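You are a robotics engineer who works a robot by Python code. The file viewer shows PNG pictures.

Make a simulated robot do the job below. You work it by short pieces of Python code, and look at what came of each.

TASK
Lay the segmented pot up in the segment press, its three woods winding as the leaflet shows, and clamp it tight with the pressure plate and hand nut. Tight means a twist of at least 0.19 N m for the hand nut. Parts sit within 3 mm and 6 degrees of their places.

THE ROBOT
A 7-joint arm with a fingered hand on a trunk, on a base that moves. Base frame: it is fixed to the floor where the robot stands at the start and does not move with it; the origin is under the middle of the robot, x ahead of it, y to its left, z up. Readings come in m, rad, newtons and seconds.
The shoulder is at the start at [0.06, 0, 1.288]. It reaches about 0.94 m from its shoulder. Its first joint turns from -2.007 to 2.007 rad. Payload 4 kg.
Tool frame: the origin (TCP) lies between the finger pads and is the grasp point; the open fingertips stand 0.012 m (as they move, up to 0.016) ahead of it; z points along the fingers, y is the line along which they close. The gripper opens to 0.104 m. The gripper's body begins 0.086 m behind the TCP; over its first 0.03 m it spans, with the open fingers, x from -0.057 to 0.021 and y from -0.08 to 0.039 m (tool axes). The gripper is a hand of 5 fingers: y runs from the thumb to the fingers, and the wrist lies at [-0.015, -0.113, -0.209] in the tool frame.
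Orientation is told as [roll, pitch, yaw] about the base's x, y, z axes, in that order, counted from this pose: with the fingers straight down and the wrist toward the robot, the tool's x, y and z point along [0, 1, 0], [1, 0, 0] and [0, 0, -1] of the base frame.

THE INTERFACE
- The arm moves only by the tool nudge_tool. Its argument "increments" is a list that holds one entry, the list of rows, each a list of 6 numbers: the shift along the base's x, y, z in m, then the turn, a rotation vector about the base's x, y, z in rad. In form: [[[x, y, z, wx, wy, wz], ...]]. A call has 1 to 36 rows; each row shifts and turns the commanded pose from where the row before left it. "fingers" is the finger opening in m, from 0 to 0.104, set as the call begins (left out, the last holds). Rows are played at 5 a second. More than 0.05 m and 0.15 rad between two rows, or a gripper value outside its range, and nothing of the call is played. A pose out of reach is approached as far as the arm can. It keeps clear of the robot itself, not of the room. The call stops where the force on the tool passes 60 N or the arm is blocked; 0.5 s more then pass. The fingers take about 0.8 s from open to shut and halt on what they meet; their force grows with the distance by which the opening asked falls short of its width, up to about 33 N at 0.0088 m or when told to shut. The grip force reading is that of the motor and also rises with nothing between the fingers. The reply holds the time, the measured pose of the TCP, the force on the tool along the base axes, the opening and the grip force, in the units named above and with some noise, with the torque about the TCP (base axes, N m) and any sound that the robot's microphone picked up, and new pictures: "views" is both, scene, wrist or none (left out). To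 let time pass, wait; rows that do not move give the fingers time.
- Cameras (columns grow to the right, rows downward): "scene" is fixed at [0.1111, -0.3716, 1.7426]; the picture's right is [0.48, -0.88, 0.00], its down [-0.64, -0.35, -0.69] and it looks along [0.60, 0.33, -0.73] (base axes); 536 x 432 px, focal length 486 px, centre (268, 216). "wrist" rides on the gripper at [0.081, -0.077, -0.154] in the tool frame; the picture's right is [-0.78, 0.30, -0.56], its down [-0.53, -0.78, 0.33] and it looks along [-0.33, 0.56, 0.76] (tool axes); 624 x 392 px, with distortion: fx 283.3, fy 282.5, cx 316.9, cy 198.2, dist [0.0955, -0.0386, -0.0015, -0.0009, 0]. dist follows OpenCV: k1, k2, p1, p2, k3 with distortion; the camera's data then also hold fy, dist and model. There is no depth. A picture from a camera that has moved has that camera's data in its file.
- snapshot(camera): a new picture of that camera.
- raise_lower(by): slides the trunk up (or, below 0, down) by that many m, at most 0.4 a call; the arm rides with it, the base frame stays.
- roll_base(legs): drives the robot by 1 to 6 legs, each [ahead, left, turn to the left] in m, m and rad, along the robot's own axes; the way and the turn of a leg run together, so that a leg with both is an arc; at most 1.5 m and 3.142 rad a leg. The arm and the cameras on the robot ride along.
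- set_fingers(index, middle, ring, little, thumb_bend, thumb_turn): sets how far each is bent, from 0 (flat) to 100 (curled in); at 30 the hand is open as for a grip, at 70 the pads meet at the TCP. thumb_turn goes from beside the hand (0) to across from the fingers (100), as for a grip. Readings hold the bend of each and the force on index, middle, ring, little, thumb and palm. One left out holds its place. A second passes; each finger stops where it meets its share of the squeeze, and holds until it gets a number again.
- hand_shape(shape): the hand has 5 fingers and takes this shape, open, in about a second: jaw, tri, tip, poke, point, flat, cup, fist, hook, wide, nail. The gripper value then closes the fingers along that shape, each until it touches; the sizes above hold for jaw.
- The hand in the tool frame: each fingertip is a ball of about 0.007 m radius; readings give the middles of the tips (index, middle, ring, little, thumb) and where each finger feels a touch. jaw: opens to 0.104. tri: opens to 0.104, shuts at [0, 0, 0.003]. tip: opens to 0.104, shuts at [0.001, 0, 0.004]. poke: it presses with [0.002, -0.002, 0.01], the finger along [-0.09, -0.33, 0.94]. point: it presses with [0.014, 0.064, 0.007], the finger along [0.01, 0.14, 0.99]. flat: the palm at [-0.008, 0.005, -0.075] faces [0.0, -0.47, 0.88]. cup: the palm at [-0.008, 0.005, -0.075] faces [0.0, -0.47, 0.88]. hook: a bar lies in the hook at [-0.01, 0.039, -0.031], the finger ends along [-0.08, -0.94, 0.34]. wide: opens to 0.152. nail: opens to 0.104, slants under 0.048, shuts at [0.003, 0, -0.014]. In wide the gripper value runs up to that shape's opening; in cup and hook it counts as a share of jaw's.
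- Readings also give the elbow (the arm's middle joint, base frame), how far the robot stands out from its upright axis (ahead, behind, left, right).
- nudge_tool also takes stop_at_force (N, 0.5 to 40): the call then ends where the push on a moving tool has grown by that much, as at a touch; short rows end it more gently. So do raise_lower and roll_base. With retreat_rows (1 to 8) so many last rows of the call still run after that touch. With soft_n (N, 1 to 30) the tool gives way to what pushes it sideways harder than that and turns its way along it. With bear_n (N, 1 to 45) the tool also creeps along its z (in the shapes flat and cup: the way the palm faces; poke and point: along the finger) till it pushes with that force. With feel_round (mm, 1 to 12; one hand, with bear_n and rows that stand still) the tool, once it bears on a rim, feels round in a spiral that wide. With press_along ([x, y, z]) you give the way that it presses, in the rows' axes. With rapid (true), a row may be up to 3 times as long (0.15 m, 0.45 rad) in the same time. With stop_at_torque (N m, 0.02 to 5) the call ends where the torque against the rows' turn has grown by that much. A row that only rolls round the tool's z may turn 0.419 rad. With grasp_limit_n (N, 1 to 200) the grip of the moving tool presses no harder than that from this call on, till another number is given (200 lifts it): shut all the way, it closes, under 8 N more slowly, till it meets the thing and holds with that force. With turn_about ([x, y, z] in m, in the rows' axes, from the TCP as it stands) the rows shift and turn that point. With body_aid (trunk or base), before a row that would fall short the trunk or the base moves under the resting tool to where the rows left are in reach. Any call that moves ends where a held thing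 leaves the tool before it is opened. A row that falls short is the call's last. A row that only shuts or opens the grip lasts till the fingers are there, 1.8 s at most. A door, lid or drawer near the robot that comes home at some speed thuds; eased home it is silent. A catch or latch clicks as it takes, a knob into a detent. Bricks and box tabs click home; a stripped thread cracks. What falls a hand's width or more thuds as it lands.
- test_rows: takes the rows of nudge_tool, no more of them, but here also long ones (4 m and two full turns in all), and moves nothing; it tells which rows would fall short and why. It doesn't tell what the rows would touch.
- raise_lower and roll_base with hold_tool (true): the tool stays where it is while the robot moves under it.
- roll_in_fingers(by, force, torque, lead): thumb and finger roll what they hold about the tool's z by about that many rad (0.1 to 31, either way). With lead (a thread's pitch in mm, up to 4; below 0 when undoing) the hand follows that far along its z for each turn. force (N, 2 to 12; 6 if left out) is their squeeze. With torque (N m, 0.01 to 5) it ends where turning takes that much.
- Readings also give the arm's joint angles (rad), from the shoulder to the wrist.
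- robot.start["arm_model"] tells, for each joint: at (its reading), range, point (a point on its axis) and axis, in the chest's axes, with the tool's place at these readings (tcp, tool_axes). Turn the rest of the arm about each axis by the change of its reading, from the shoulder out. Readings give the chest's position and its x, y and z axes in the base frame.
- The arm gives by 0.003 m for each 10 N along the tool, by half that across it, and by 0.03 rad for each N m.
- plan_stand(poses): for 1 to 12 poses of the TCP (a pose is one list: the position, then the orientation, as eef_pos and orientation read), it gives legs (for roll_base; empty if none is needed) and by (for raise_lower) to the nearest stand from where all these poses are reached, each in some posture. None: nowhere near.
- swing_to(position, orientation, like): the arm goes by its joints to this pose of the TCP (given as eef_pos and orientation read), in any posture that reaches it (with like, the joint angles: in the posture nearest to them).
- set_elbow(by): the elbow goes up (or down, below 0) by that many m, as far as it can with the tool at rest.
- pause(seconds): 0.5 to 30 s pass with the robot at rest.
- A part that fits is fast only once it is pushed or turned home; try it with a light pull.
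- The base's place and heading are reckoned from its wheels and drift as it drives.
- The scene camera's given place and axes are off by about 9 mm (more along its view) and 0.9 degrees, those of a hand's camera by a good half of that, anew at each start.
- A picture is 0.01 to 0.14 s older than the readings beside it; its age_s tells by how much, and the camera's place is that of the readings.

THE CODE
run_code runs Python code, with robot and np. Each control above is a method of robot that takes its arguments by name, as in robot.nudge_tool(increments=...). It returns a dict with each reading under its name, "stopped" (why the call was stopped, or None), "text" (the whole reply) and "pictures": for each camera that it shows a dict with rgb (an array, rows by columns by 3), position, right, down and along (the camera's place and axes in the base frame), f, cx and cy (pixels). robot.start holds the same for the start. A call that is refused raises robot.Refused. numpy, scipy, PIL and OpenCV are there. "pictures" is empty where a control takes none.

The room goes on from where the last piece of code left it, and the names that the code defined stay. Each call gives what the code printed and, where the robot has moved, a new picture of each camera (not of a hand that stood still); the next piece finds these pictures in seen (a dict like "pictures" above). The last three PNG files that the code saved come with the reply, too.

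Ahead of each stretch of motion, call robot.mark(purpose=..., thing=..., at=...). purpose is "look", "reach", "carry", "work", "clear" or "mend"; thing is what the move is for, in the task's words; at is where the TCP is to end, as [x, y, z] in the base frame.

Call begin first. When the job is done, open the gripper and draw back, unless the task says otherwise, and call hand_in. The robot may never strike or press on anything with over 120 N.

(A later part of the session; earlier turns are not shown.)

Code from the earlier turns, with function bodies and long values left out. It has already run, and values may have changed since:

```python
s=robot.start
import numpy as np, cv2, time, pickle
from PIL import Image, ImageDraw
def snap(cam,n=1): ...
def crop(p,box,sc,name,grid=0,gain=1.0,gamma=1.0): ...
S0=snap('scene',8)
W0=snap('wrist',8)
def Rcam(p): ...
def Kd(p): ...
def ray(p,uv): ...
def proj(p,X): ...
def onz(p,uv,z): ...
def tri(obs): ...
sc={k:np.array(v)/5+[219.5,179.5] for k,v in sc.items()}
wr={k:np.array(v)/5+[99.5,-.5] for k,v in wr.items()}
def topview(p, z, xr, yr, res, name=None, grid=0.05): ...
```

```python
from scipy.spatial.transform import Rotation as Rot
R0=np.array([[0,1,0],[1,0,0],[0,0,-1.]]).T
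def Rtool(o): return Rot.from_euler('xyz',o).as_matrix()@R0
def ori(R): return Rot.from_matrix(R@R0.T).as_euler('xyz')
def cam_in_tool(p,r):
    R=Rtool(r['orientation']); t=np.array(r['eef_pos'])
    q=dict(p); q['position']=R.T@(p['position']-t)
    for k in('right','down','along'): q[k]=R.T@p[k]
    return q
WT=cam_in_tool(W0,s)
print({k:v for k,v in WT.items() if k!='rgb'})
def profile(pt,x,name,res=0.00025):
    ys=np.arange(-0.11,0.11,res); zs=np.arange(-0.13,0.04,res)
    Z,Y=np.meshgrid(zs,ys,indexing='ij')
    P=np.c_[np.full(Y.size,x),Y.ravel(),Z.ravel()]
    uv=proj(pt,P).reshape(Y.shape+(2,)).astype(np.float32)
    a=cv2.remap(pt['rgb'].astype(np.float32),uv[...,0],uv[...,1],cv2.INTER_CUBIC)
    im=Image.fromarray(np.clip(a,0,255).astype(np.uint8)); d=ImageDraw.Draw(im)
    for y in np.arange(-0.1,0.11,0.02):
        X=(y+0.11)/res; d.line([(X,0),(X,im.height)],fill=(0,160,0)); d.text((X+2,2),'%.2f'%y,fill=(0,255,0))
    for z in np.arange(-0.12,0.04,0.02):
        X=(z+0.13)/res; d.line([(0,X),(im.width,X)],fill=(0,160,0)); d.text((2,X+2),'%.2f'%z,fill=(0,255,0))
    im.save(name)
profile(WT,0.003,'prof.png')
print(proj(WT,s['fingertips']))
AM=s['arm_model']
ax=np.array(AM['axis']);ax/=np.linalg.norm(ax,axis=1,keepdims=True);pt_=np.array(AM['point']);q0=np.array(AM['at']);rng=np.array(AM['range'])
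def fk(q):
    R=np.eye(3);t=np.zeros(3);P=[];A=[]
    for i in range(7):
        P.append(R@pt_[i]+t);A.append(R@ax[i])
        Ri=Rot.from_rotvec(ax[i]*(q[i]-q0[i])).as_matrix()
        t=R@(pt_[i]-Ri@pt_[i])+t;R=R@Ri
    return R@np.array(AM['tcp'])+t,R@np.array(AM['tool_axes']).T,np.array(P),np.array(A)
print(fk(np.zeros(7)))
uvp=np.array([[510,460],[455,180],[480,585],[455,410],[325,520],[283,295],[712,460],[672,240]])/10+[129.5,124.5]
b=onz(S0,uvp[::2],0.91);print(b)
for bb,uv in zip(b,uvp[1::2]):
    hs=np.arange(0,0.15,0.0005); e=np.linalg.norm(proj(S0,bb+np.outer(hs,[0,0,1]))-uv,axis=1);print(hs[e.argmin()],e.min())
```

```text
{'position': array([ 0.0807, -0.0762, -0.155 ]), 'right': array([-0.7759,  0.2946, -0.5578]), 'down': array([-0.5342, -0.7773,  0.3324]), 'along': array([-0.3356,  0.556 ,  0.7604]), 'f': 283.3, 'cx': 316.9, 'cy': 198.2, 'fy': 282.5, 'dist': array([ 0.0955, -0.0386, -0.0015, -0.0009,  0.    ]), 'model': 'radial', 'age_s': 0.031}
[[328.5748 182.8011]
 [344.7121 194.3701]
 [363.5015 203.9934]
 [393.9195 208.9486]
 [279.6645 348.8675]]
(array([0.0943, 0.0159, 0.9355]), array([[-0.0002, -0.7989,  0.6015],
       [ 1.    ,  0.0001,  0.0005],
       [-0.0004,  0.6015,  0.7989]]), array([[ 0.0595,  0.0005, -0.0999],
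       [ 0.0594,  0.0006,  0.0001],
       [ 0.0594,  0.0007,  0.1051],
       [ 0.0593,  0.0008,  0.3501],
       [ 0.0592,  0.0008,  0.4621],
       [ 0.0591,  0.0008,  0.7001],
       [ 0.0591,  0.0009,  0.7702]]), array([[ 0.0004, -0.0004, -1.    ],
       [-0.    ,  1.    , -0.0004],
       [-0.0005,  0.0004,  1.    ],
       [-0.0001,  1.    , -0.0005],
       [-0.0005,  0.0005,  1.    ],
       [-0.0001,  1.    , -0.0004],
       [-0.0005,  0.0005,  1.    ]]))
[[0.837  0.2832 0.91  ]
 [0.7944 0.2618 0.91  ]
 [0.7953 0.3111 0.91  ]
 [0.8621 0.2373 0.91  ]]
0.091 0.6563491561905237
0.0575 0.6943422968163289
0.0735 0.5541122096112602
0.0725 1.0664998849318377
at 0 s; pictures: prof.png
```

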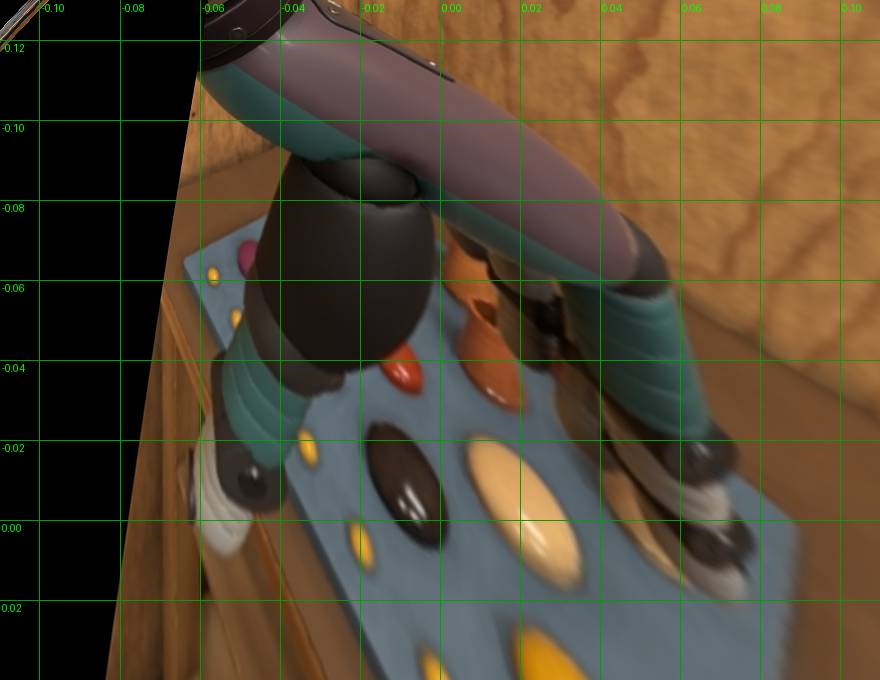

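```python
th=np.radians(-23.5); U=np.array([np.cos(th),np.sin(th)]); V=np.array([-np.sin(th),np.cos(th)])
H={k:onz(S0,v,0.90)[:,:2] for k,v in sc.items()}
# side of the long edge (direction 'out' in base frame, rough) read from the top view
outdir={'L1':(0,1),'D1':(-1,0),'D2':(-1,0),'D3':(-1,0),'L2':(-1,0),'L3':(-1,0),'R1':(-1,0),'R2':(-1,0),'L4':(1,0),'D4':(0,1),'R3':(0,1),'R4':(-1,0),'D5':(1,0),'L5':(-1,0),'R5':(1,-1),'R6':(1,0),'L6':(-1,0),'D6':(0,1)}
info={}
for k in outdir:
    c=H[k].mean(0); d=H[k][1]-H[k][0]; n=np.array([-d[1],d[0]])/np.linalg.norm(d)
    if n@np.array(outdir[k])<0:n=-n
    info[k]=(c@U,c@V,np.degrees(np.arctan2(n@V,n@U)))
    print(k,np.round(info[k],3),np.linalg.norm(d).round(4))
print('nut',H['nut']@U,H['nut']@V,'plate',H['plate']@U,H['plate']@V, 'press',b[0,:2]@U,b[0,:2]@V)
def wd(u,v,yaw,us,vs,dz):
    y=np.radians(yaw); w=np.array([u,v])-0.113*np.array([np.cos(y),np.sin(y)])-0.015*np.array([-np.sin(y),np.cos(y)])
    return np.sqrt((w[0]-us)**2+(w[1]-vs)**2+dz**2)
for vs in (0.1,0.15,0.2,0.25,0.3):
    print('vs',vs,' '.join('%s %.2f/%.2f'%(k,wd(u,v,a,0.22,vs,0.1),wd(u,v,a+180,0.22,vs,0.1)) for k,(u,v,a) in info.items()))
    print('   press thumb in ',[round(wd(.655+.048*np.cos(np.radians(a)),.595+.048*np.sin(np.radians(a)),a,.22,vs,0.05),2) for a in range(0,360,30)])
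    print('   press thumb out',[round(wd(.655+.048*np.cos(np.radians(a)),.595+.048*np.sin(np.radians(a)),a+180,.22,vs,0.05),2) for a in range(0,360,30)])
```

```text
L1 [ 0.635  0.26  97.471] 0.0271
D1 [   0.758    0.233 -179.227] 0.0263
D2 [   0.759    0.136 -178.735] 0.0262
D3 [  0.666   0.137 179.479] 0.0269
L2 [   0.62     0.136 -179.783] 0.0268
L3 [  0.715   0.089 161.048] 0.0267
R1 [  0.85    0.091 175.28 ] 0.0263
R2 [   0.908    0.05  -178.555] 0.0271
L4 [ 0.796  0.038 23.85 ] 0.027
D4 [ 0.915 -0.009 79.868] 0.0277
R3 [ 0.911 -0.061 79.38 ] 0.0266
R4 [   0.853   -0.06  -179.482] 0.0271
D5 [ 0.802 -0.062 15.707] 0.0272
L5 [   0.76    -0.06  -178.231] 0.0272
R5 [  0.713  -0.019 -23.601] 0.0268
R6 [ 0.634  0.028 33.101] 0.027
L6 [   0.621   -0.059 -178.869] 0.0273
D6 [ 0.678 -0.092 97.231] 0.027
nut [0.7066] [0.209] plate [0.8854] [0.2144] press 0.6546344032081282 0.5934510891607052
vs 0.1 L1 0.46/0.48 D1 0.67/0.45 D2 0.66/0.44 D3 0.57/0.35 L2 0.52/0.30 L3 0.62/0.40 R1 0.75/0.53 R2 0.81/0.59 L4 0.50/0.68 D4 0.73/0.71 R3 0.75/0.71 R4 0.77/0.56 D5 0.53/0.70 L5 0.68/0.47 R5 0.41/0.63 R6 0.37/0.51 L6 0.54/0.35 D6 0.58/0.45
   press thumb in  [np.float64(0.61), np.float64(0.59), np.float64(0.6), np.float64(0.62), np.float64(0.66), np.float64(0.69), np.float64(0.72), np.float64(0.73), np.float64(0.72), np.float64(0.7), np.float64(0.67), np.float64(0.64)]
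   press thumb out [np.float64(0.79), np.float64(0.82), np.float64(0.82), np.float64(0.78), np.float64(0.72), np.float64(0.63), np.float64(0.55), np.float64(0.51), np.float64(0.51), np.float64(0.56), np.float64(0.64), np.float64(0.72)]
vs 0.15 L1 0.46/0.46 D1 0.67/0.44 D2 0.66/0.44 D3 0.57/0.35 L2 0.52/0.31 L3 0.62/0.40 R1 0.75/0.53 R2 0.81/0.60 L4 0.52/0.68 D4 0.75/0.71 R3 0.76/0.71 R4 0.78/0.58 D5 0.55/0.71 L5 0.69/0.49 R5 0.42/0.64 R6 0.39/0.51 L6 0.56/0.38 D6 0.61/0.46
   press thumb in  [np.float64(0.57), np.float64(0.56), np.float64(0.57), np.float64(0.59), np.float64(0.62), np.float64(0.66), np.float64(0.68), np.float64(0.69), np.float64(0.68), np.float64(0.66), np.float64(0.63), np.float64(0.6)]
   press thumb out [np.float64(0.75), np.float64(0.78), np.float64(0.78), np.float64(0.74), np.float64(0.67), np.float64(0.59), np.float64(0.51), np.float64(0.47), np.float64(0.48), np.float64(0.53), np.float64(0.62), np.float64(0.7)]
vs 0.2 L1 0.46/0.43 D1 0.66/0.44 D2 0.66/0.44 D3 0.57/0.36 L2 0.52/0.31 L3 0.63/0.41 R1 0.76/0.54 R2 0.82/0.61 L4 0.54/0.69 D4 0.77/0.71 R3 0.79/0.72 R4 0.79/0.60 D5 0.58/0.73 L5 0.70/0.52 R5 0.44/0.66 R6 0.42/0.52 L6 0.58/0.41 D6 0.64/0.48
   press thumb in  [np.float64(0.53), np.float64(0.52), np.float64(0.53), np.float64(0.56), np.float64(0.59), np.float64(0.63), np.float64(0.65), np.float64(0.66), np.float64(0.65), np.float64(0.62), np.float64(0.59), np.float64(0.56)]
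   press thumb out [np.float64(0.73), np.float64(0.75), np.float64(0.74), np.float64(0.7), np.float64(0.63), np.float64(0.55), np.float64(0.47), np.float64(0.43), np.float64(0.45), np.float64(0.51), np.float64(0.59), np.float64(0.67)]
vs 0.25 L1 0.47/0.42 D1 0.66/0.44 D2 0.67/0.46 D3 0.58/0.37 L2 0.53/0.33 L3 0.64/0.42 R1 0.77/0.55 R2 0.83/0.62 L4 0.56/0.70 D4 0.79/0.72 R3 0.81/0.73 R4 0.81/0.62 D5 0.60/0.74 L5 0.72/0.55 R5 0.46/0.68 R6 0.45/0.53 L6 0.60/0.45 D6 0.67/0.50
   press thumb in  [np.float64(0.5), np.float64(0.49), np.float64(0.5), np.float64(0.53), np.float64(0.57), np.float64(0.6), np.float64(0.62), np.float64(0.62), np.float64(0.61), np.float64(0.59), np.float64(0.56), np.float64(0.52)]
   press thumb out [np.float64(0.7), np.float64(0.72), np.float64(0.7), np.float64(0.66), np.float64(0.59), np.float64(0.51), np.float64(0.43), np.float64(0.4), np.float64(0.42), np.float64(0.49), np.float64(0.57), np.float64(0.65)]
vs 0.3 L1 0.48/0.40 D1 0.66/0.44 D2 0.67/0.47 D3 0.59/0.39 L2 0.54/0.35 L3 0.66/0.44 R1 0.78/0.57 R2 0.84/0.64 L4 0.59/0.71 D4 0.82/0.73 R3 0.84/0.75 R4 0.83/0.65 D5 0.63/0.76 L5 0.74/0.58 R5 0.49/0.70 R6 0.49/0.55 L6 0.62/0.48 D6 0.71/0.52
   press thumb in  [np.float64(0.47), np.float64(0.46), np.float64(0.48), np.float64(0.51), np.float64(0.54), np.float64(0.57), np.float64(0.59), np.float64(0.59), np.float64(0.58), np.float64(0.56), np.float64(0.52), np.float64(0.49)]
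   press thumb out [np.float64(0.67), np.float64(0.69), np.float64(0.67), np.float64(0.62), np.float64(0.55), np.float64(0.47), np.float64(0.39), np.float64(0.37), np.float64(0.4), np.float64(0.47), np.float64(0.56), np.float64(0.63)]
at 0 s; pictures: none, as the robot has not moved
```

```python
d=0.16*U+0.21*V
a=(th/2)/np.sin(th/2)*np.array([[np.cos(-th/2),-np.sin(-th/2)],[np.sin(-th/2),np.cos(-th/2)]])@d
print(d,a)
robot.mark(purpose='reach',thing='segments and segment press',at=[0.38,-0.30,1.19])
r=robot.roll_base(legs=[[float(a[0]),float(a[1]),float(th)]])
print(r['text'])
S1=snap('scene',8);W1=snap('wrist',8);r1=r
print({k:v for k,v in S1.items() if k!='rgb'})
crop(S1,(0,0,536,432),2.5,'s1.png',50)
```

```text
[0.2305 0.1288] [0.2008 0.1742]
t: 2.3
eef_pos: [0.3775, -0.2993, 1.1897]
orientation: [0.0, 0.002, -0.421]
contact_force: [0.2, 0.4, 0.1]
torque: [-0.01, 0.0, 0.03]
gripper_width: 0.1037
gripper_force: 0.1
shape: jaw
bend: [30.0, 30.0, 30.0, 30.0, 30.0, 97.0]
finger forces: [0.1, 0.0, 0.0, 0.0, 0.1, 0.0]
fingertips: [[0.0063, 0.058, 0.0031], [-0.0108, 0.0585, 0.0036], [-0.0281, 0.0589, 0.0001], [-0.043, 0.0564, -0.0189], [0.0004, -0.0586, 0.0018]]
joint angles: [1.553, 0.319, 0.407, 1.962, 0.716, 0.752, -1.681]
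elbow: [0.2432, 0.0055, 1.6177]
trunk travel left (down, up): [-0.868, 0.122]
robot x, y, heading: [0.2354, 0.1305, -0.419]
stands out: [0.385, 0.276, 0.276, 0.398]
chest position: [0.2322, 0.1311, 1.2873]
chest axes: [[0.9127, -0.4087, -0.0006], [0.4087, 0.9127, 0.0003], [0.0004, -0.0005, 1.0]]
{'position': array([ 0.1111, -0.3716,  1.7426]), 'right': array([ 0.4795, -0.8775,  0.    ]), 'down': array([-0.6371, -0.3481, -0.6877]), 'along': array([ 0.6035,  0.3298, -0.726 ]), 'f': 486.1, 'cx': 268.0, 'cy': 216.0, 'age_s': 0.043}
at 2 s; pictures: scene, wrist, s1.png
```

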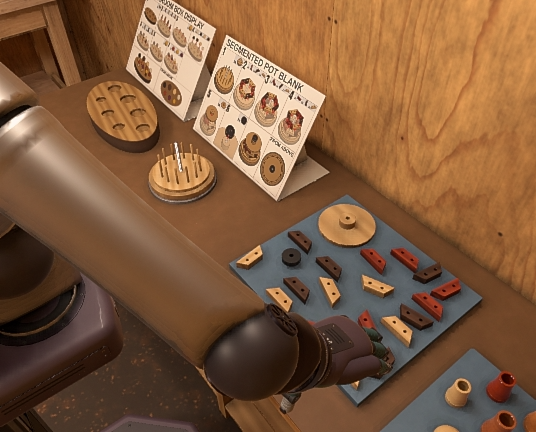

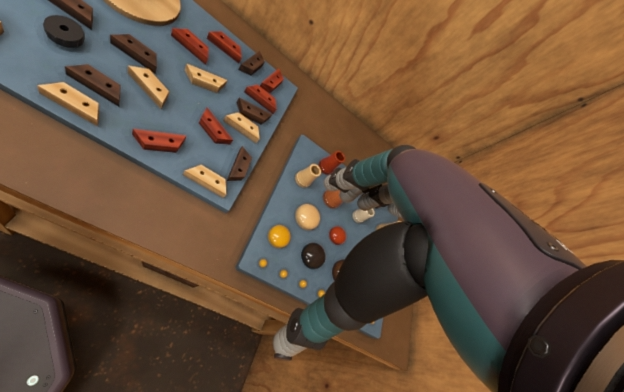

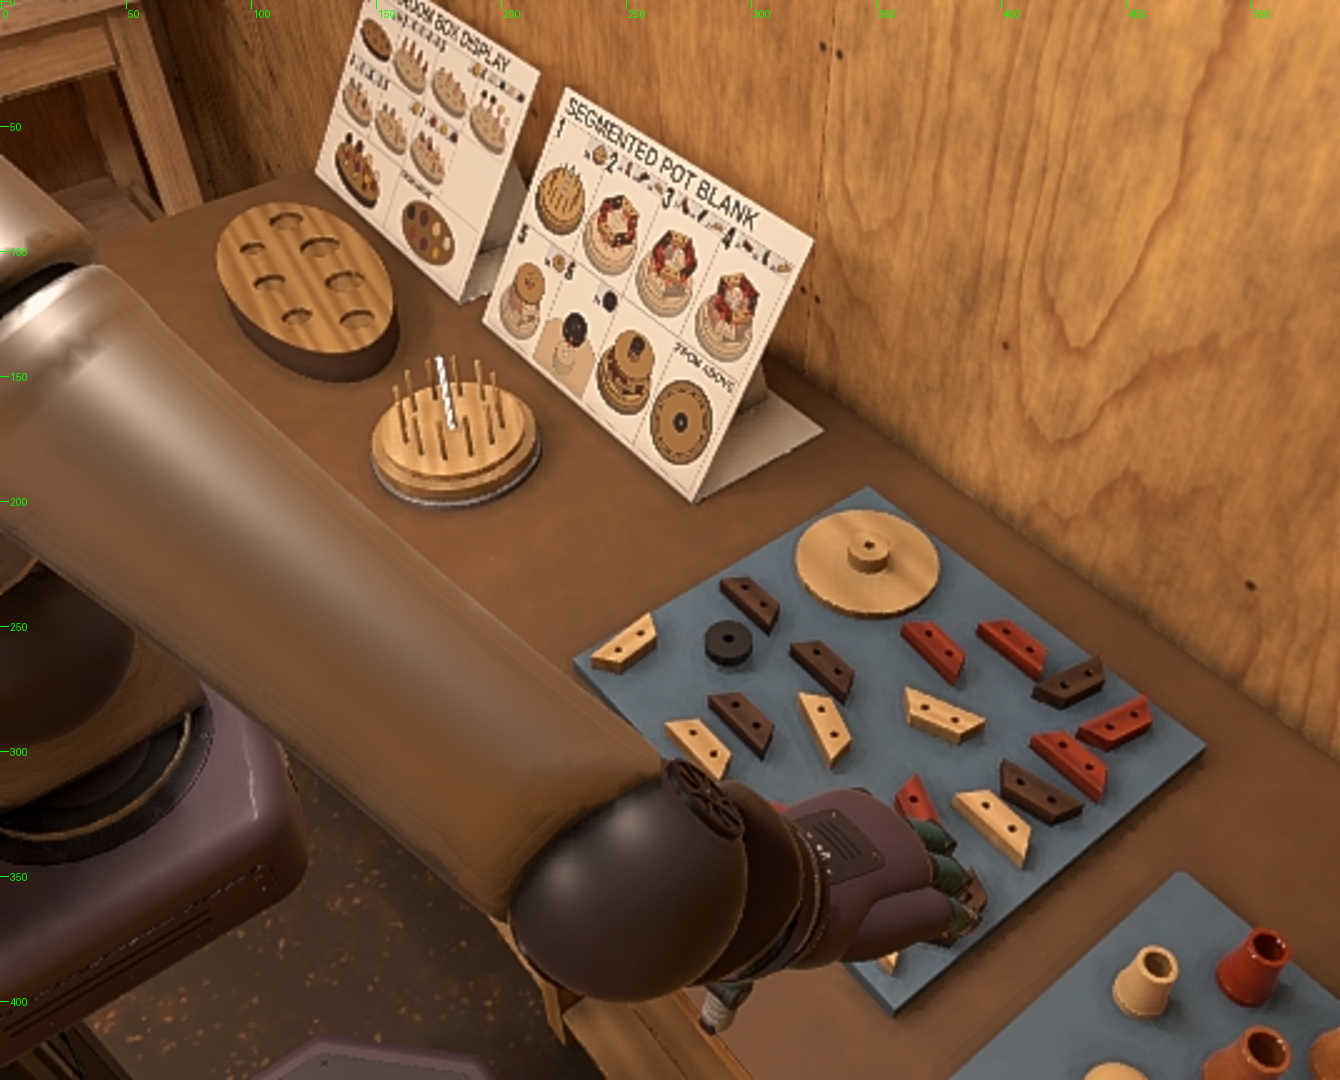

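```python
Rb=Rot.from_euler('z',th).as_matrix()   # bench frame -> base
def B(u,v,z): return Rb@np.array([u,v,z])
def toB(X): return np.array(X)@Rb
def Rt(yaw,pitch=0,roll=0):
    # yaw in bench frame (deg); pitch: about horizontal axis along tool x (+ = fingers point forward); roll about the pinch axis
    return Rb@Rot.from_euler('z',yaw,degrees=True).as_matrix()@Rot.from_euler('y',-pitch,degrees=True).as_matrix()@Rot.from_euler('x',roll,degrees=True).as_matrix()@R0
from scipy.optimize import least_squares
cuv=np.array([[226,35],[325.5,96],[277.5,200.5],[193,129]])-0.5
def leafc(x):
    u,v,a,w,h,l=x; e=Rot.from_euler('z',a).as_matrix()
    up=e@np.array([np.sin(l),0,np.cos(l)]); le=e@np.array([0,1,0]); o=np.array([u,v,0.875])
    return np.array([o+w*le+h*up,o+h*up,o,o+w*le])@Rb.T
o=least_squares(lambda x:(proj(S0,leafc(x))-cuv).ravel(),[.8,.37,0,.4,.3,.3]);print(o.x,o.fun); LC=leafc(o.x); print(toB(LC))
def simcam(t,R):
    p=dict(WT);p['position']=t+R@WT['position']
    for k in('right','down','along'):p[k]=R@WT[k]
    return p
def simview(t,R,name):
    p=simcam(t,R); im=Image.fromarray(W1['rgb'].astype(np.uint8)); d=ImageDraw.Draw(im)
    for a in np.linspace(0,1,5):
        d.line([tuple(x) for x in proj(p,[ (LC[0]*(1-a)+LC[1]*a)*(1-b)+(LC[3]*(1-a)+LC[2]*a)*b for b in np.linspace(0,1,10)])],fill=(0,255,0))
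    for b in (0,.12,.56,1):
        d.line([tuple(x) for x in proj(p,[ (LC[0]*(1-a)+LC[1]*a)*(1-b)+(LC[3]*(1-a)+LC[2]*a)*b for a in np.linspace(0,1,10)])],fill=(0,255,0))
    for a in np.radians(np.arange(0,360,30)):
        d.line([tuple(x) for x in proj(p,[B(.655+.05*np.cos(a),.594+.05*np.sin(a),z) for z in(.91,.975)])],fill=(255,255,0))
    im.save(name);print(toB(p['position']))
simview(B(.72,.45,1.09),Rt(0,25),'a.png')
simview(B(.72,.47,1.08),Rt(10,15),'b.png')
simview(B(.73,.46,1.10),Rt(0,30,20),'c.png')
```

```text
[0.8069 0.3831 0.0272 0.3882 0.2847 0.5136] [-0.0225 -0.1661  0.0419  0.1605 -0.0353 -0.1581  0.0115  0.1583]
[[0.9362 0.775  1.123 ]
 [0.9468 0.3869 1.123 ]
 [0.8069 0.3831 0.875 ]
 [0.7964 0.7712 0.875 ]]
[0.5855 0.5307 1.1983]
[0.594  0.5297 1.21  ]
[0.5774 0.4828 1.212 ]
at 2 s; pictures: a.png, b.png, c.png
```

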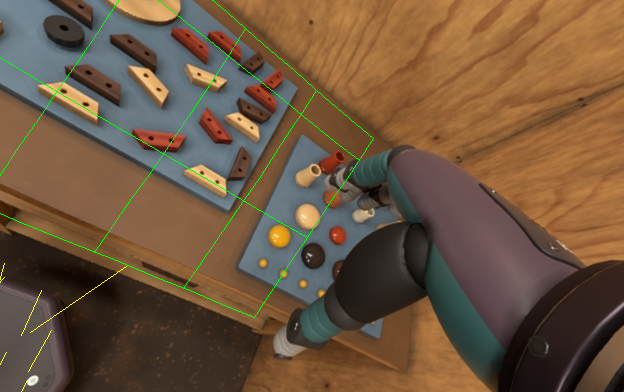

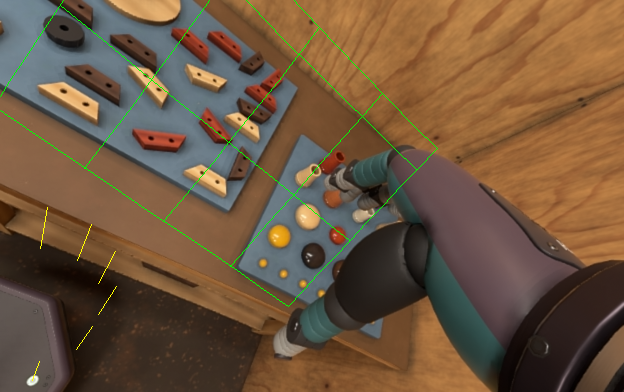

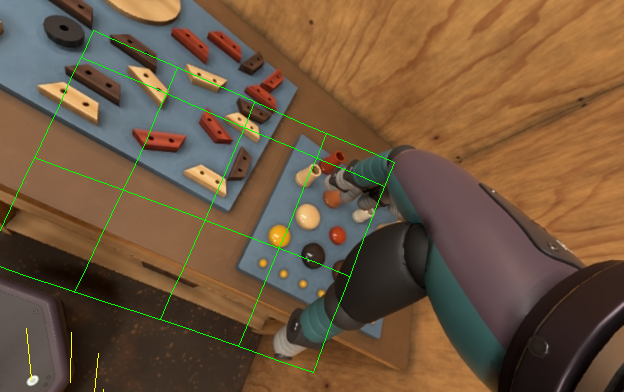

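```python
simview(B(.73,.53,1.08),Rt(5,18),'a.png')
simview(B(.74,.54,1.08),Rt(15,15,-5),'b.png')
# camera in tool, averaged
cs=[]
for i in range(30):
    rr=robot.snapshot(camera='wrist')
    if i==0: print(rr.keys(), rr['text'])
    if 'eef_pos' in rr: cs.append(cam_in_tool(rr['pictures']['wrist'],rr))
if cs:
    for k in('position','right','down','along'): print(k,np.mean([c[k] for c in cs],0),np.std([c[k] for c in cs],0))
```

```text
[0.6031 0.5999 1.2039]
[0.6078 0.6018 1.2027]
dict_keys(['stopped', 'text', 'taken', 'pictures']) taken
at 2 s; pictures: a.png, b.png
```

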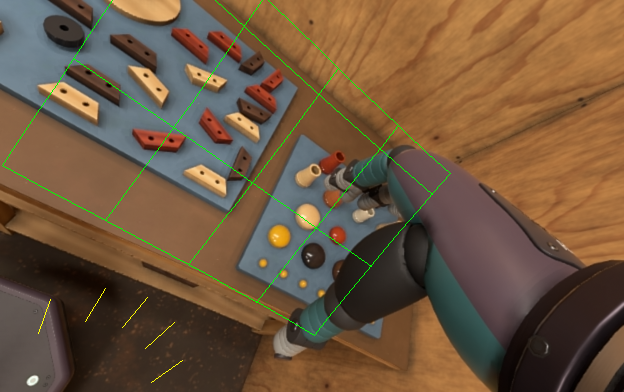

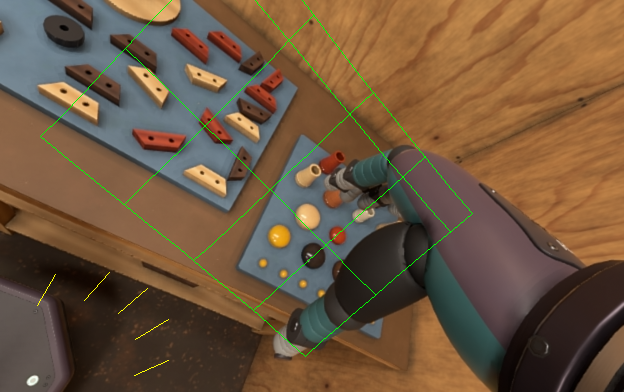

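```python
def P2T(p): return B(*p[:3]),Rt(*p[3:6])
def T2P(t,R,yaw_near=0):
    M=Rb.T@R@R0.T; y,pi_,ro=Rot.from_matrix(M).as_euler('ZYX',degrees=True)
    y=y+360*np.round((yaw_near-y)/360)
    return np.array([*toB(t),y,-pi_,ro])
def meas(r,yaw_near=None):
    return T2P(np.array(r['eef_pos']),Rtool(r['orientation']),CMD[3] if yaw_near is None else yaw_near)
def mkrows(start,wps,step=0.045,rstep=0.14,ease=True,smooth=True):
    pts=[np.array(start,float)]+[np.array(list(w)+[0]*(6-len(w)),float) for w in wps]
    dense=[pts[0]]
    for a,b in zip(pts[:-1],pts[1:]):
        for s_ in np.linspace(0,1,101)[1:]: dense.append(a+(b-a)*s_)
    dense=np.array(dense)
    ds=np.maximum(np.linalg.norm(np.diff(dense[:,:3],axis=0),axis=1)/step,np.radians(np.linalg.norm(np.diff(dense[:,3:],axis=0),axis=1))/rstep)
    S=np.r_[0,np.cumsum(ds+1e-9)]; L=S[-1]
    if ease and L>2.0:
        n=int(np.ceil(L+1.0)); w=np.ones(n); w[0]=0.6; w[-1]=0.4
    else:
        n=max(1,int(np.ceil(L-1e-5))); w=np.ones(n)
    ss=np.r_[0,np.cumsum(w)]/w.sum()*L
    ps=np.array([[np.interp(x,S,dense[:,j]) for j in range(6)] for x in ss])
    rows=[]
    for a,b in zip(ps[:-1],ps[1:]):
        ta,Ra=P2T(a);tb,Rb_=P2T(b)
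        rows.append([float(x) for x in np.r_[tb-ta,Rot.from_matrix(Rb_@Ra.T).as_rotvec()]])
    return rows,pts[-1]
LOG=[]
def show(r):
    m=meas(r)
    print('t %.1f'%r['t'],'stop:',r['stopped'],'| pose',m,'| F',r['contact_force'],'T',r['torque'],'| w',r['gripper_width'],'gf',r['gripper_force'],'ff',r['finger forces'],'| q',r['joint angles'])
    ex=[l for l in r['text'].split('\n') if l.split(':')[0] not in ('t','eef_pos','orientation','contact_force','torque','gripper_width','gripper_force','shape','bend','finger forces','fingertips','joint angles','elbow','trunk travel left (down, up)','robot x, y, heading','stands out','chest position','chest axes')]
    if ex: print('   ',ex)
def go(wps,step=0.045,rstep=0.14,ease=True,hold=0,quiet=False,**kw):
    global CMD,LAST
    rows,end=mkrows(CMD,wps,step,rstep,ease)
    rows+=[[0.]*6]*hold
    assert len(rows)<=36,len(rows)
    r=robot.nudge_tool(increments=[rows],**kw)
    CMD=end.copy()
    if r['stopped'] or 'bear_n' in kw or 'soft_n' in kw: CMD=meas(r)
    LAST=r;LOG.append((CMD.copy(),{k:v for k,v in r.items() if k!='pictures'}))
    if not quiet: show(r)
    return r
def test(wps,start=None,**kw):
    rows,end=mkrows(CMD if start is None else start,wps,**kw)
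    return robot.test_rows(increments=[rows])['text']
VIEWS=[]
def look(n=4,tag=''):
    p=snap('wrist',n); p['eef']=np.array(LAST['eef_pos']);p['ori']=np.array(LAST['orientation']);p['tag']=tag;p['tips']=np.array(LAST['fingertips']);p['cmd']=CMD.copy()
    VIEWS.append(p);return p
CMD=meas(r1,0);print(CMD)
print(test([(0.62,0.04,1.12,0,0,0),(.73,.53,1.08,8,18,0)]))
robot.mark(purpose='look',thing='leaflet and segment press',at=[float(x) for x in B(.73,.53,1.08)])
r=robot.hand_shape(shape='tri');print(r['text'])
r=go([(0.62,0.04,1.12,0,0,0)],fingers=0.034)
print(r['fingertips'],r['bend'])
WA=look(6,'matA')
crop(WA,(0,0,624,392),2.4,'a.png',50)
```

```text
[ 0.4655 -0.1239  1.1897 -0.6215 -0.1146 -0.    ]
every row is in reach
fingertips at the last pose, as now bent (base frame): [[0.937, 0.186, 1.096], [0.933, 0.17, 1.095], [0.928, 0.154, 1.099], [0.916, 0.141, 1.116], [0.828, 0.21, 1.06]]
t: 3.2
eef_pos: [0.3774, -0.2992, 1.1897]
orientation: [0.0, 0.0, -0.421]
contact_force: [-0.4, 0.2, -0.6]
torque: [0.01, -0.02, 0.01]
gripper_width: 0.1023
gripper_force: 0.0
shape: tri
bend: [31.0, 30.0, 92.0, 92.0, 30.0, 97.0]
finger forces: [0.0, 0.1, 0.0, 0.0, 0.1, 0.0]
fingertips: [[0.008, 0.0584, 0.0033], [-0.0099, 0.0597, 0.0044], [-0.0254, -0.0074, -0.0501], [-0.0363, -0.0088, -0.0561], [0.0004, -0.0586, 0.0018]]
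joint angles: [1.553, 0.319, 0.407, 1.962, 0.716, 0.752, -1.682]
elbow: [0.2441, 0.0063, 1.6208]
trunk travel left (down, up): [-0.868, 0.122]
robot x, y, heading: [0.2357, 0.1305, -0.419]
stands out: [0.384, 0.276, 0.276, 0.398]
chest position: [0.2322, 0.1311, 1.2873]
chest axes: [[0.9126, -0.4088, -0.0004], [0.4088, 0.9126, 0.0005], [0.0001, -0.0006, 1.0]]
t 5.9 stop: None | pose [ 0.622   0.0406  1.1204 -0.0486 -0.2292  0.0573] | F [0.6, -0.4, 0.9] T [-0.02, -0.01, 0.0] | w 0.0342 gf 0.2 ff [0.0, 0.0, 0.0, 0.1, 0.1, 0.0] | q [1.058, 0.449, 0.567, 2.114, 0.857, 0.154, -1.428]
    ["joints allow a turn about the tool's z of: [6.283, -3.316]"]
[[0.0089, 0.0241, 0.0045], [-0.0085, 0.0237, 0.0032], [-0.0247, -0.0069, -0.0548], [-0.0352, -0.0072, -0.0619], [0.0004, -0.0247, 0.0027]] [57.0, 57.0, 95.0, 96.0, 57.0, 100.0]
at 6 s; pictures: scene, wrist, a.png
```

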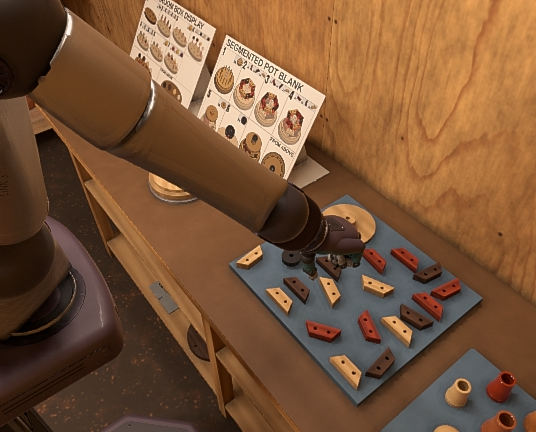

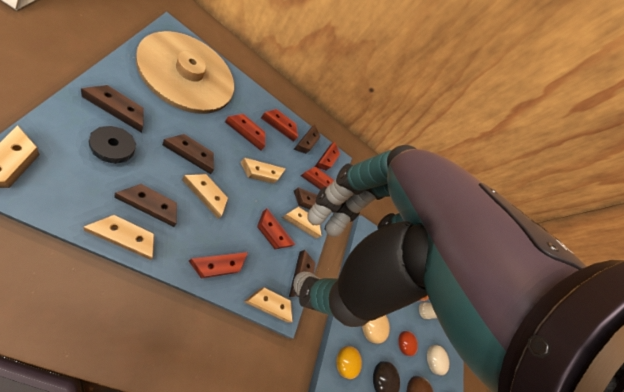

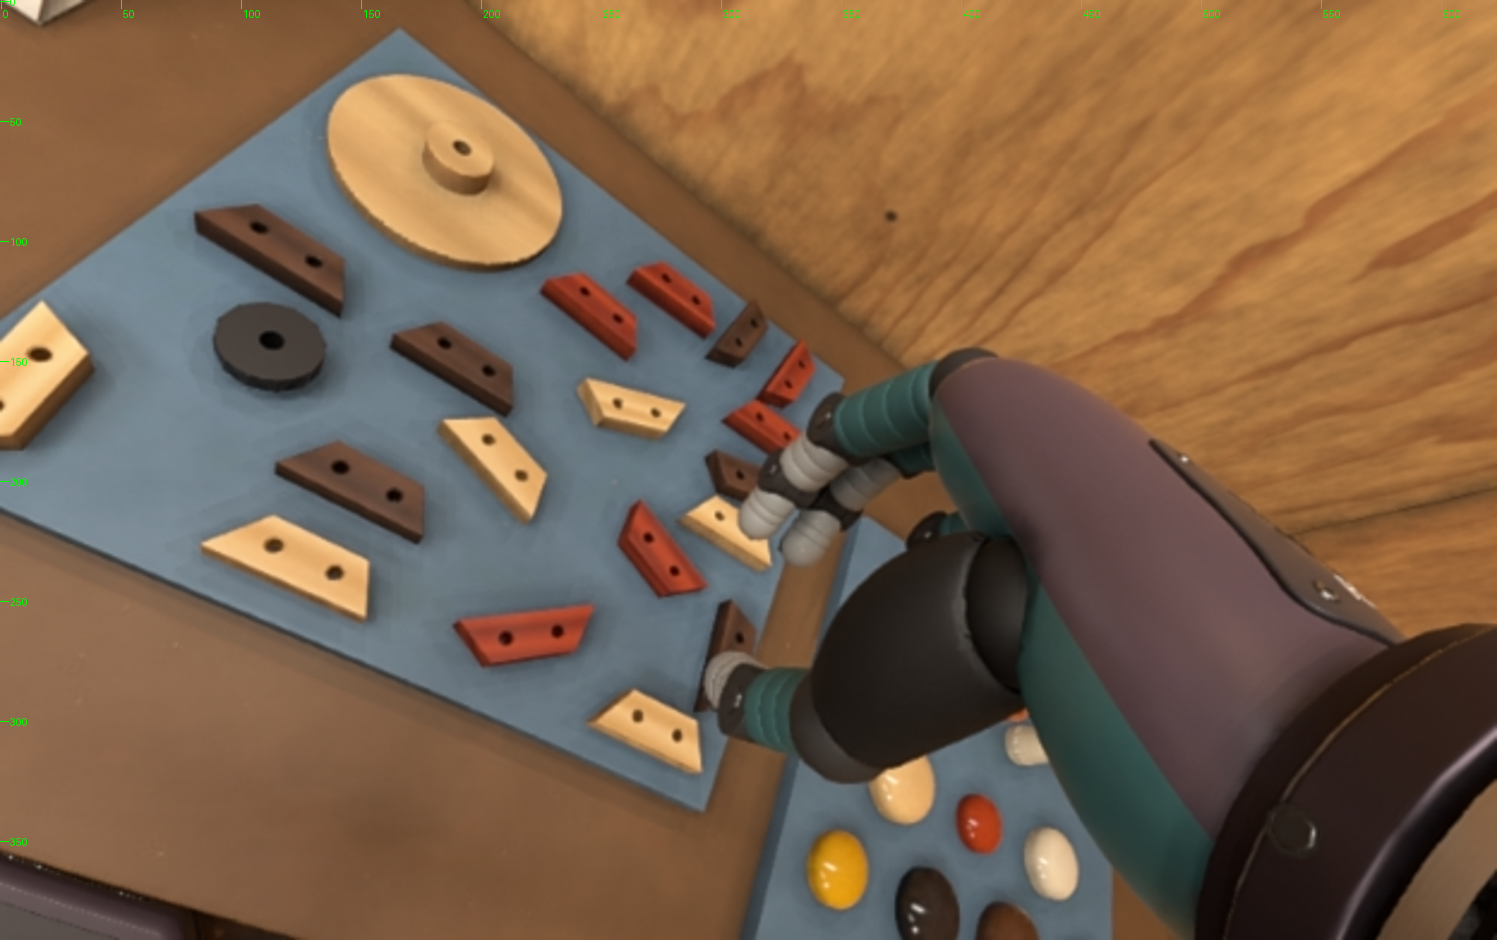

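```python
r=go([(0.675,0.29,1.10,4,8,0)])
WB=look(6,'matB')
crop(WB,(0,0,624,392),2.4,'a.png',50)
r=go([(.73,.53,1.08,8,18,0)])
WC=look(8,'leafC')
crop(WC,(0,0,624,392),2.4,'b.png',50)
```

```text
t 7.9 stop: None | pose [0.6754 0.2918 1.1016 4.0767 8.136  0.1146] | F [-0.2, 0.9, 0.1] T [-0.02, -0.03, -0.01] | w 0.0342 gf 0.1 ff [0.1, 0.1, 0.0, 0.0, 0.0, 0.1] | q [0.698, 0.764, 1.044, 2.203, 0.906, -0.665, -1.213]
    ["joints allow a turn about the tool's z of: [5.934, -4.014]"]
t 10.5 stop: None | pose [ 0.7301  0.5315  1.0797  7.9728 18.0482  0.1719] | F [0.3, -0.2, -0.5] T [0.0, -0.01, 0.0] | w 0.0345 gf 0.1 ff [0.1, 0.0, 0.0, 0.0, 0.0, 0.1] | q [0.005, 1.093, 0.976, 1.784, 0.852, -1.058, -1.127]
    ["joints allow a turn about the tool's z of: [4.887, -3.84]"]
at 11 s; pictures: scene, wrist, a.png, b.png
```

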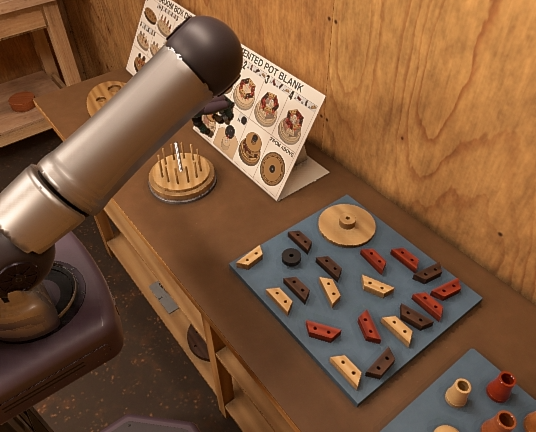

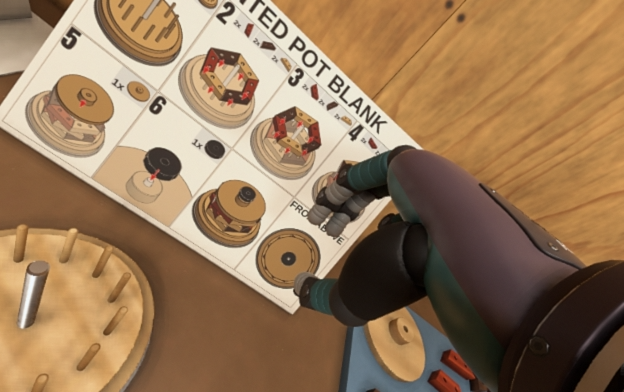

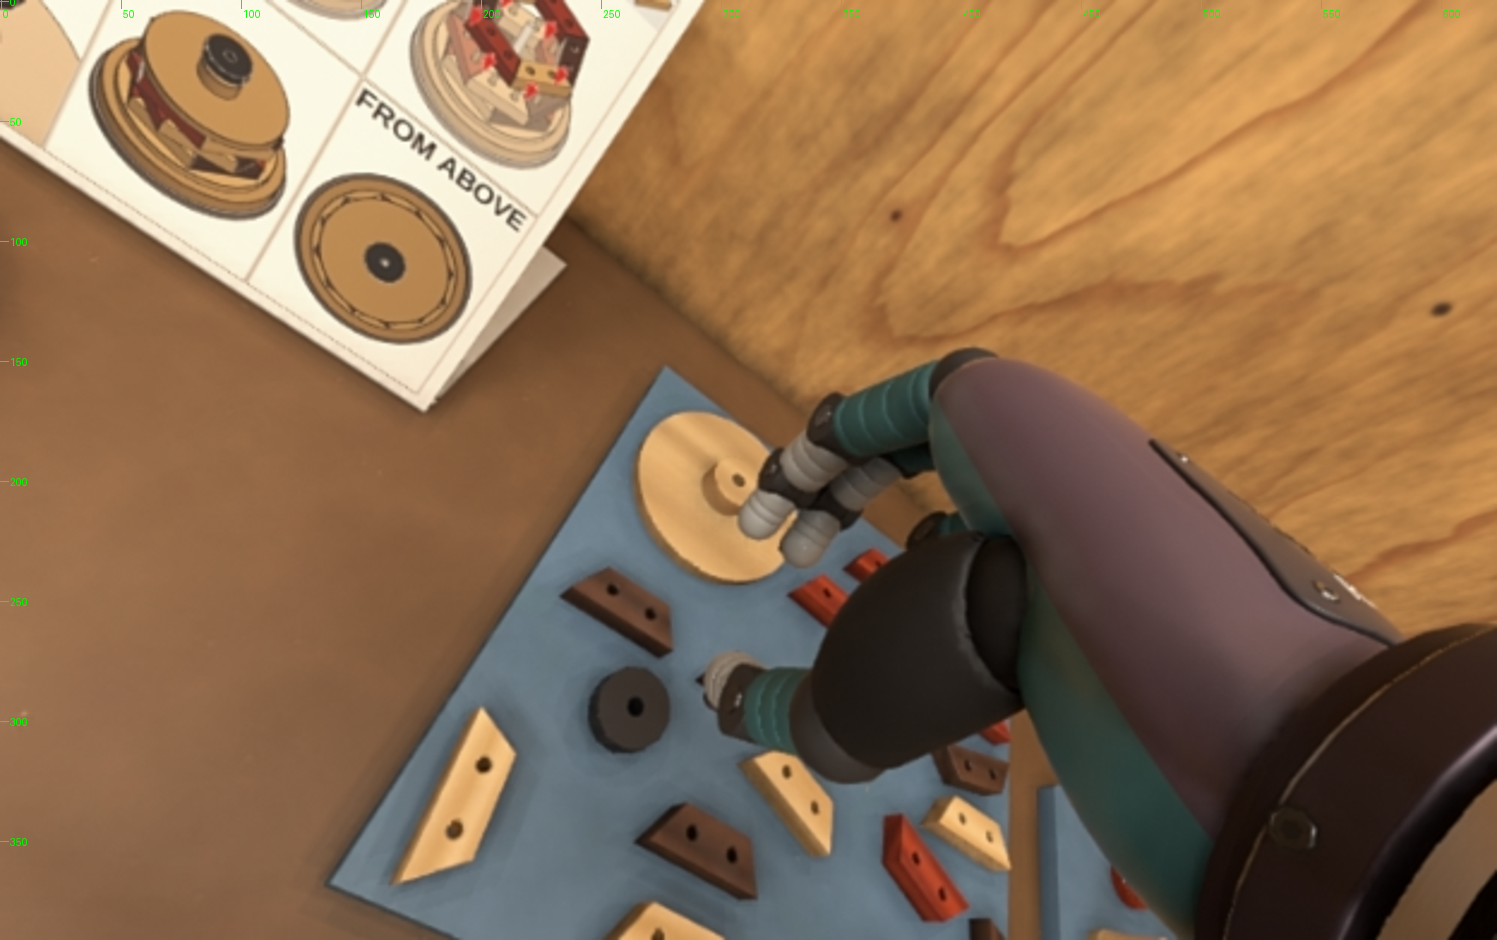

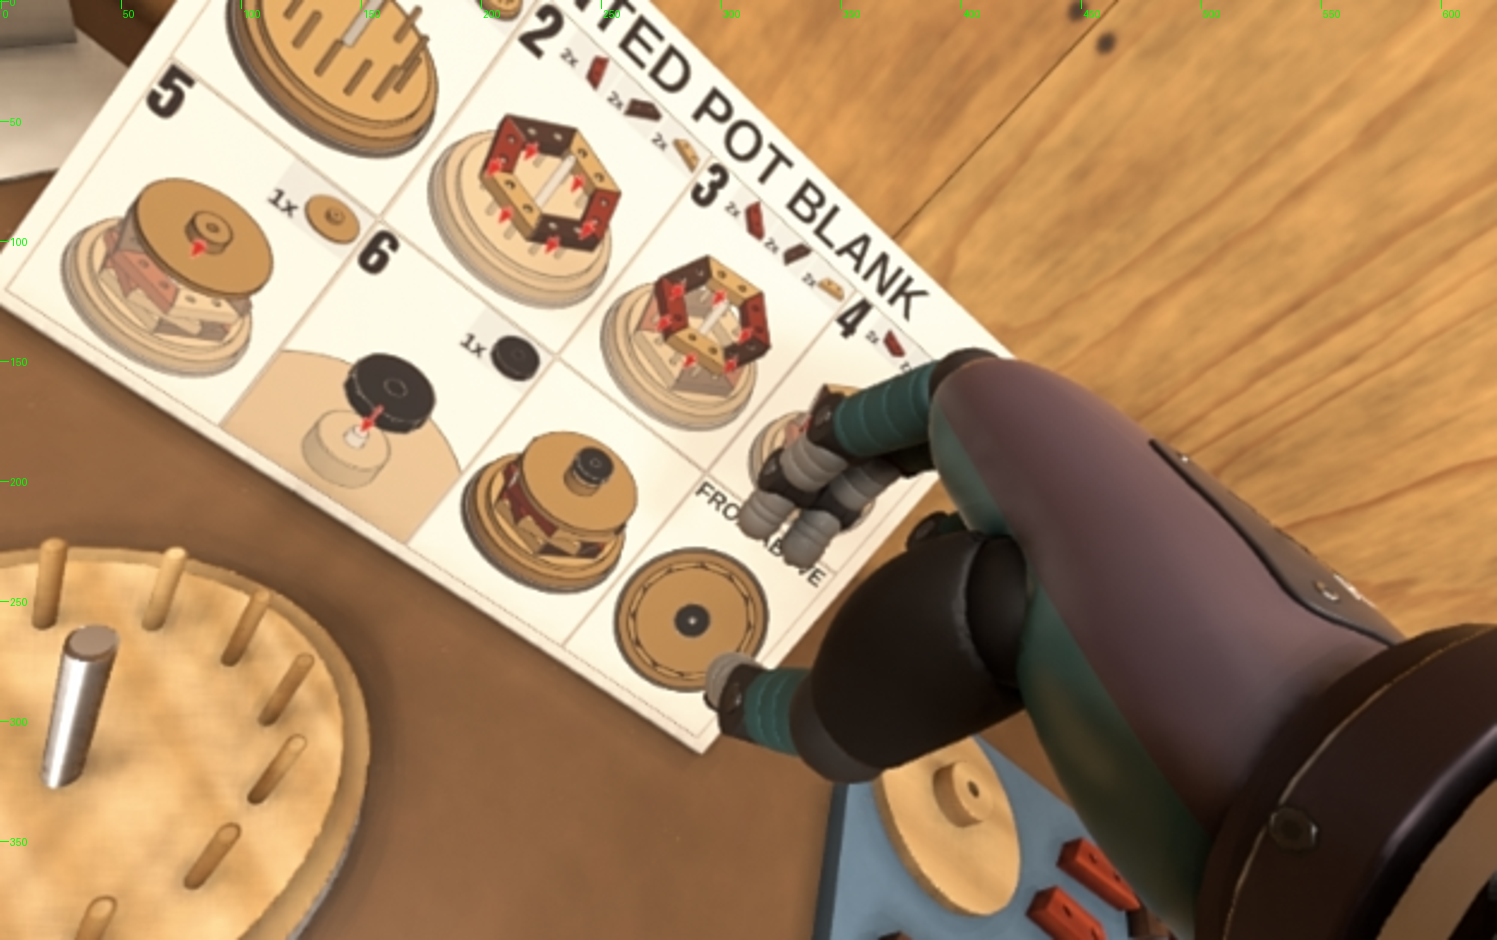

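```python
def rect(p,a0,a1,b0,b1,res=0.0003):
    # a: from left (0) to right, b: from top (0) down, in m
    ex=(LC[1]-LC[0]);ex/=np.linalg.norm(ex);ey=(LC[3]-LC[0]);ey/=np.linalg.norm(ey)
    Bb,A=np.meshgrid(np.arange(b0,b1,res),np.arange(a0,a1,res),indexing='ij')
    P=LC[0]+A.reshape(-1,1)*ex+Bb.reshape(-1,1)*ey
    uv=proj(p,P).reshape(A.shape+(2,)).astype(np.float32)
    return np.clip(cv2.remap(p['rgb'].astype(np.float32),uv[...,0],uv[...,1],cv2.INTER_LANCZOS4),0,255).astype(np.uint8)
Image.fromarray(rect(WC,0.08,0.31,0.02,0.18,0.00016)).save('a.png')
Image.fromarray(np.hstack([rect(WB,0.28,0.41,0.02,0.18,0.00018),rect(S0,0.28,0.41,0.02,0.18,0.00018)])).save('b.png')
Image.fromarray(np.hstack([rect(WC,-0.02,0.11,0.15,0.31,0.00018),rect(WB,0.18,0.31,0.15,0.31,0.00018)])).save('c.png')
```

```text
at 11 s; pictures: a.png, b.png, c.png
```

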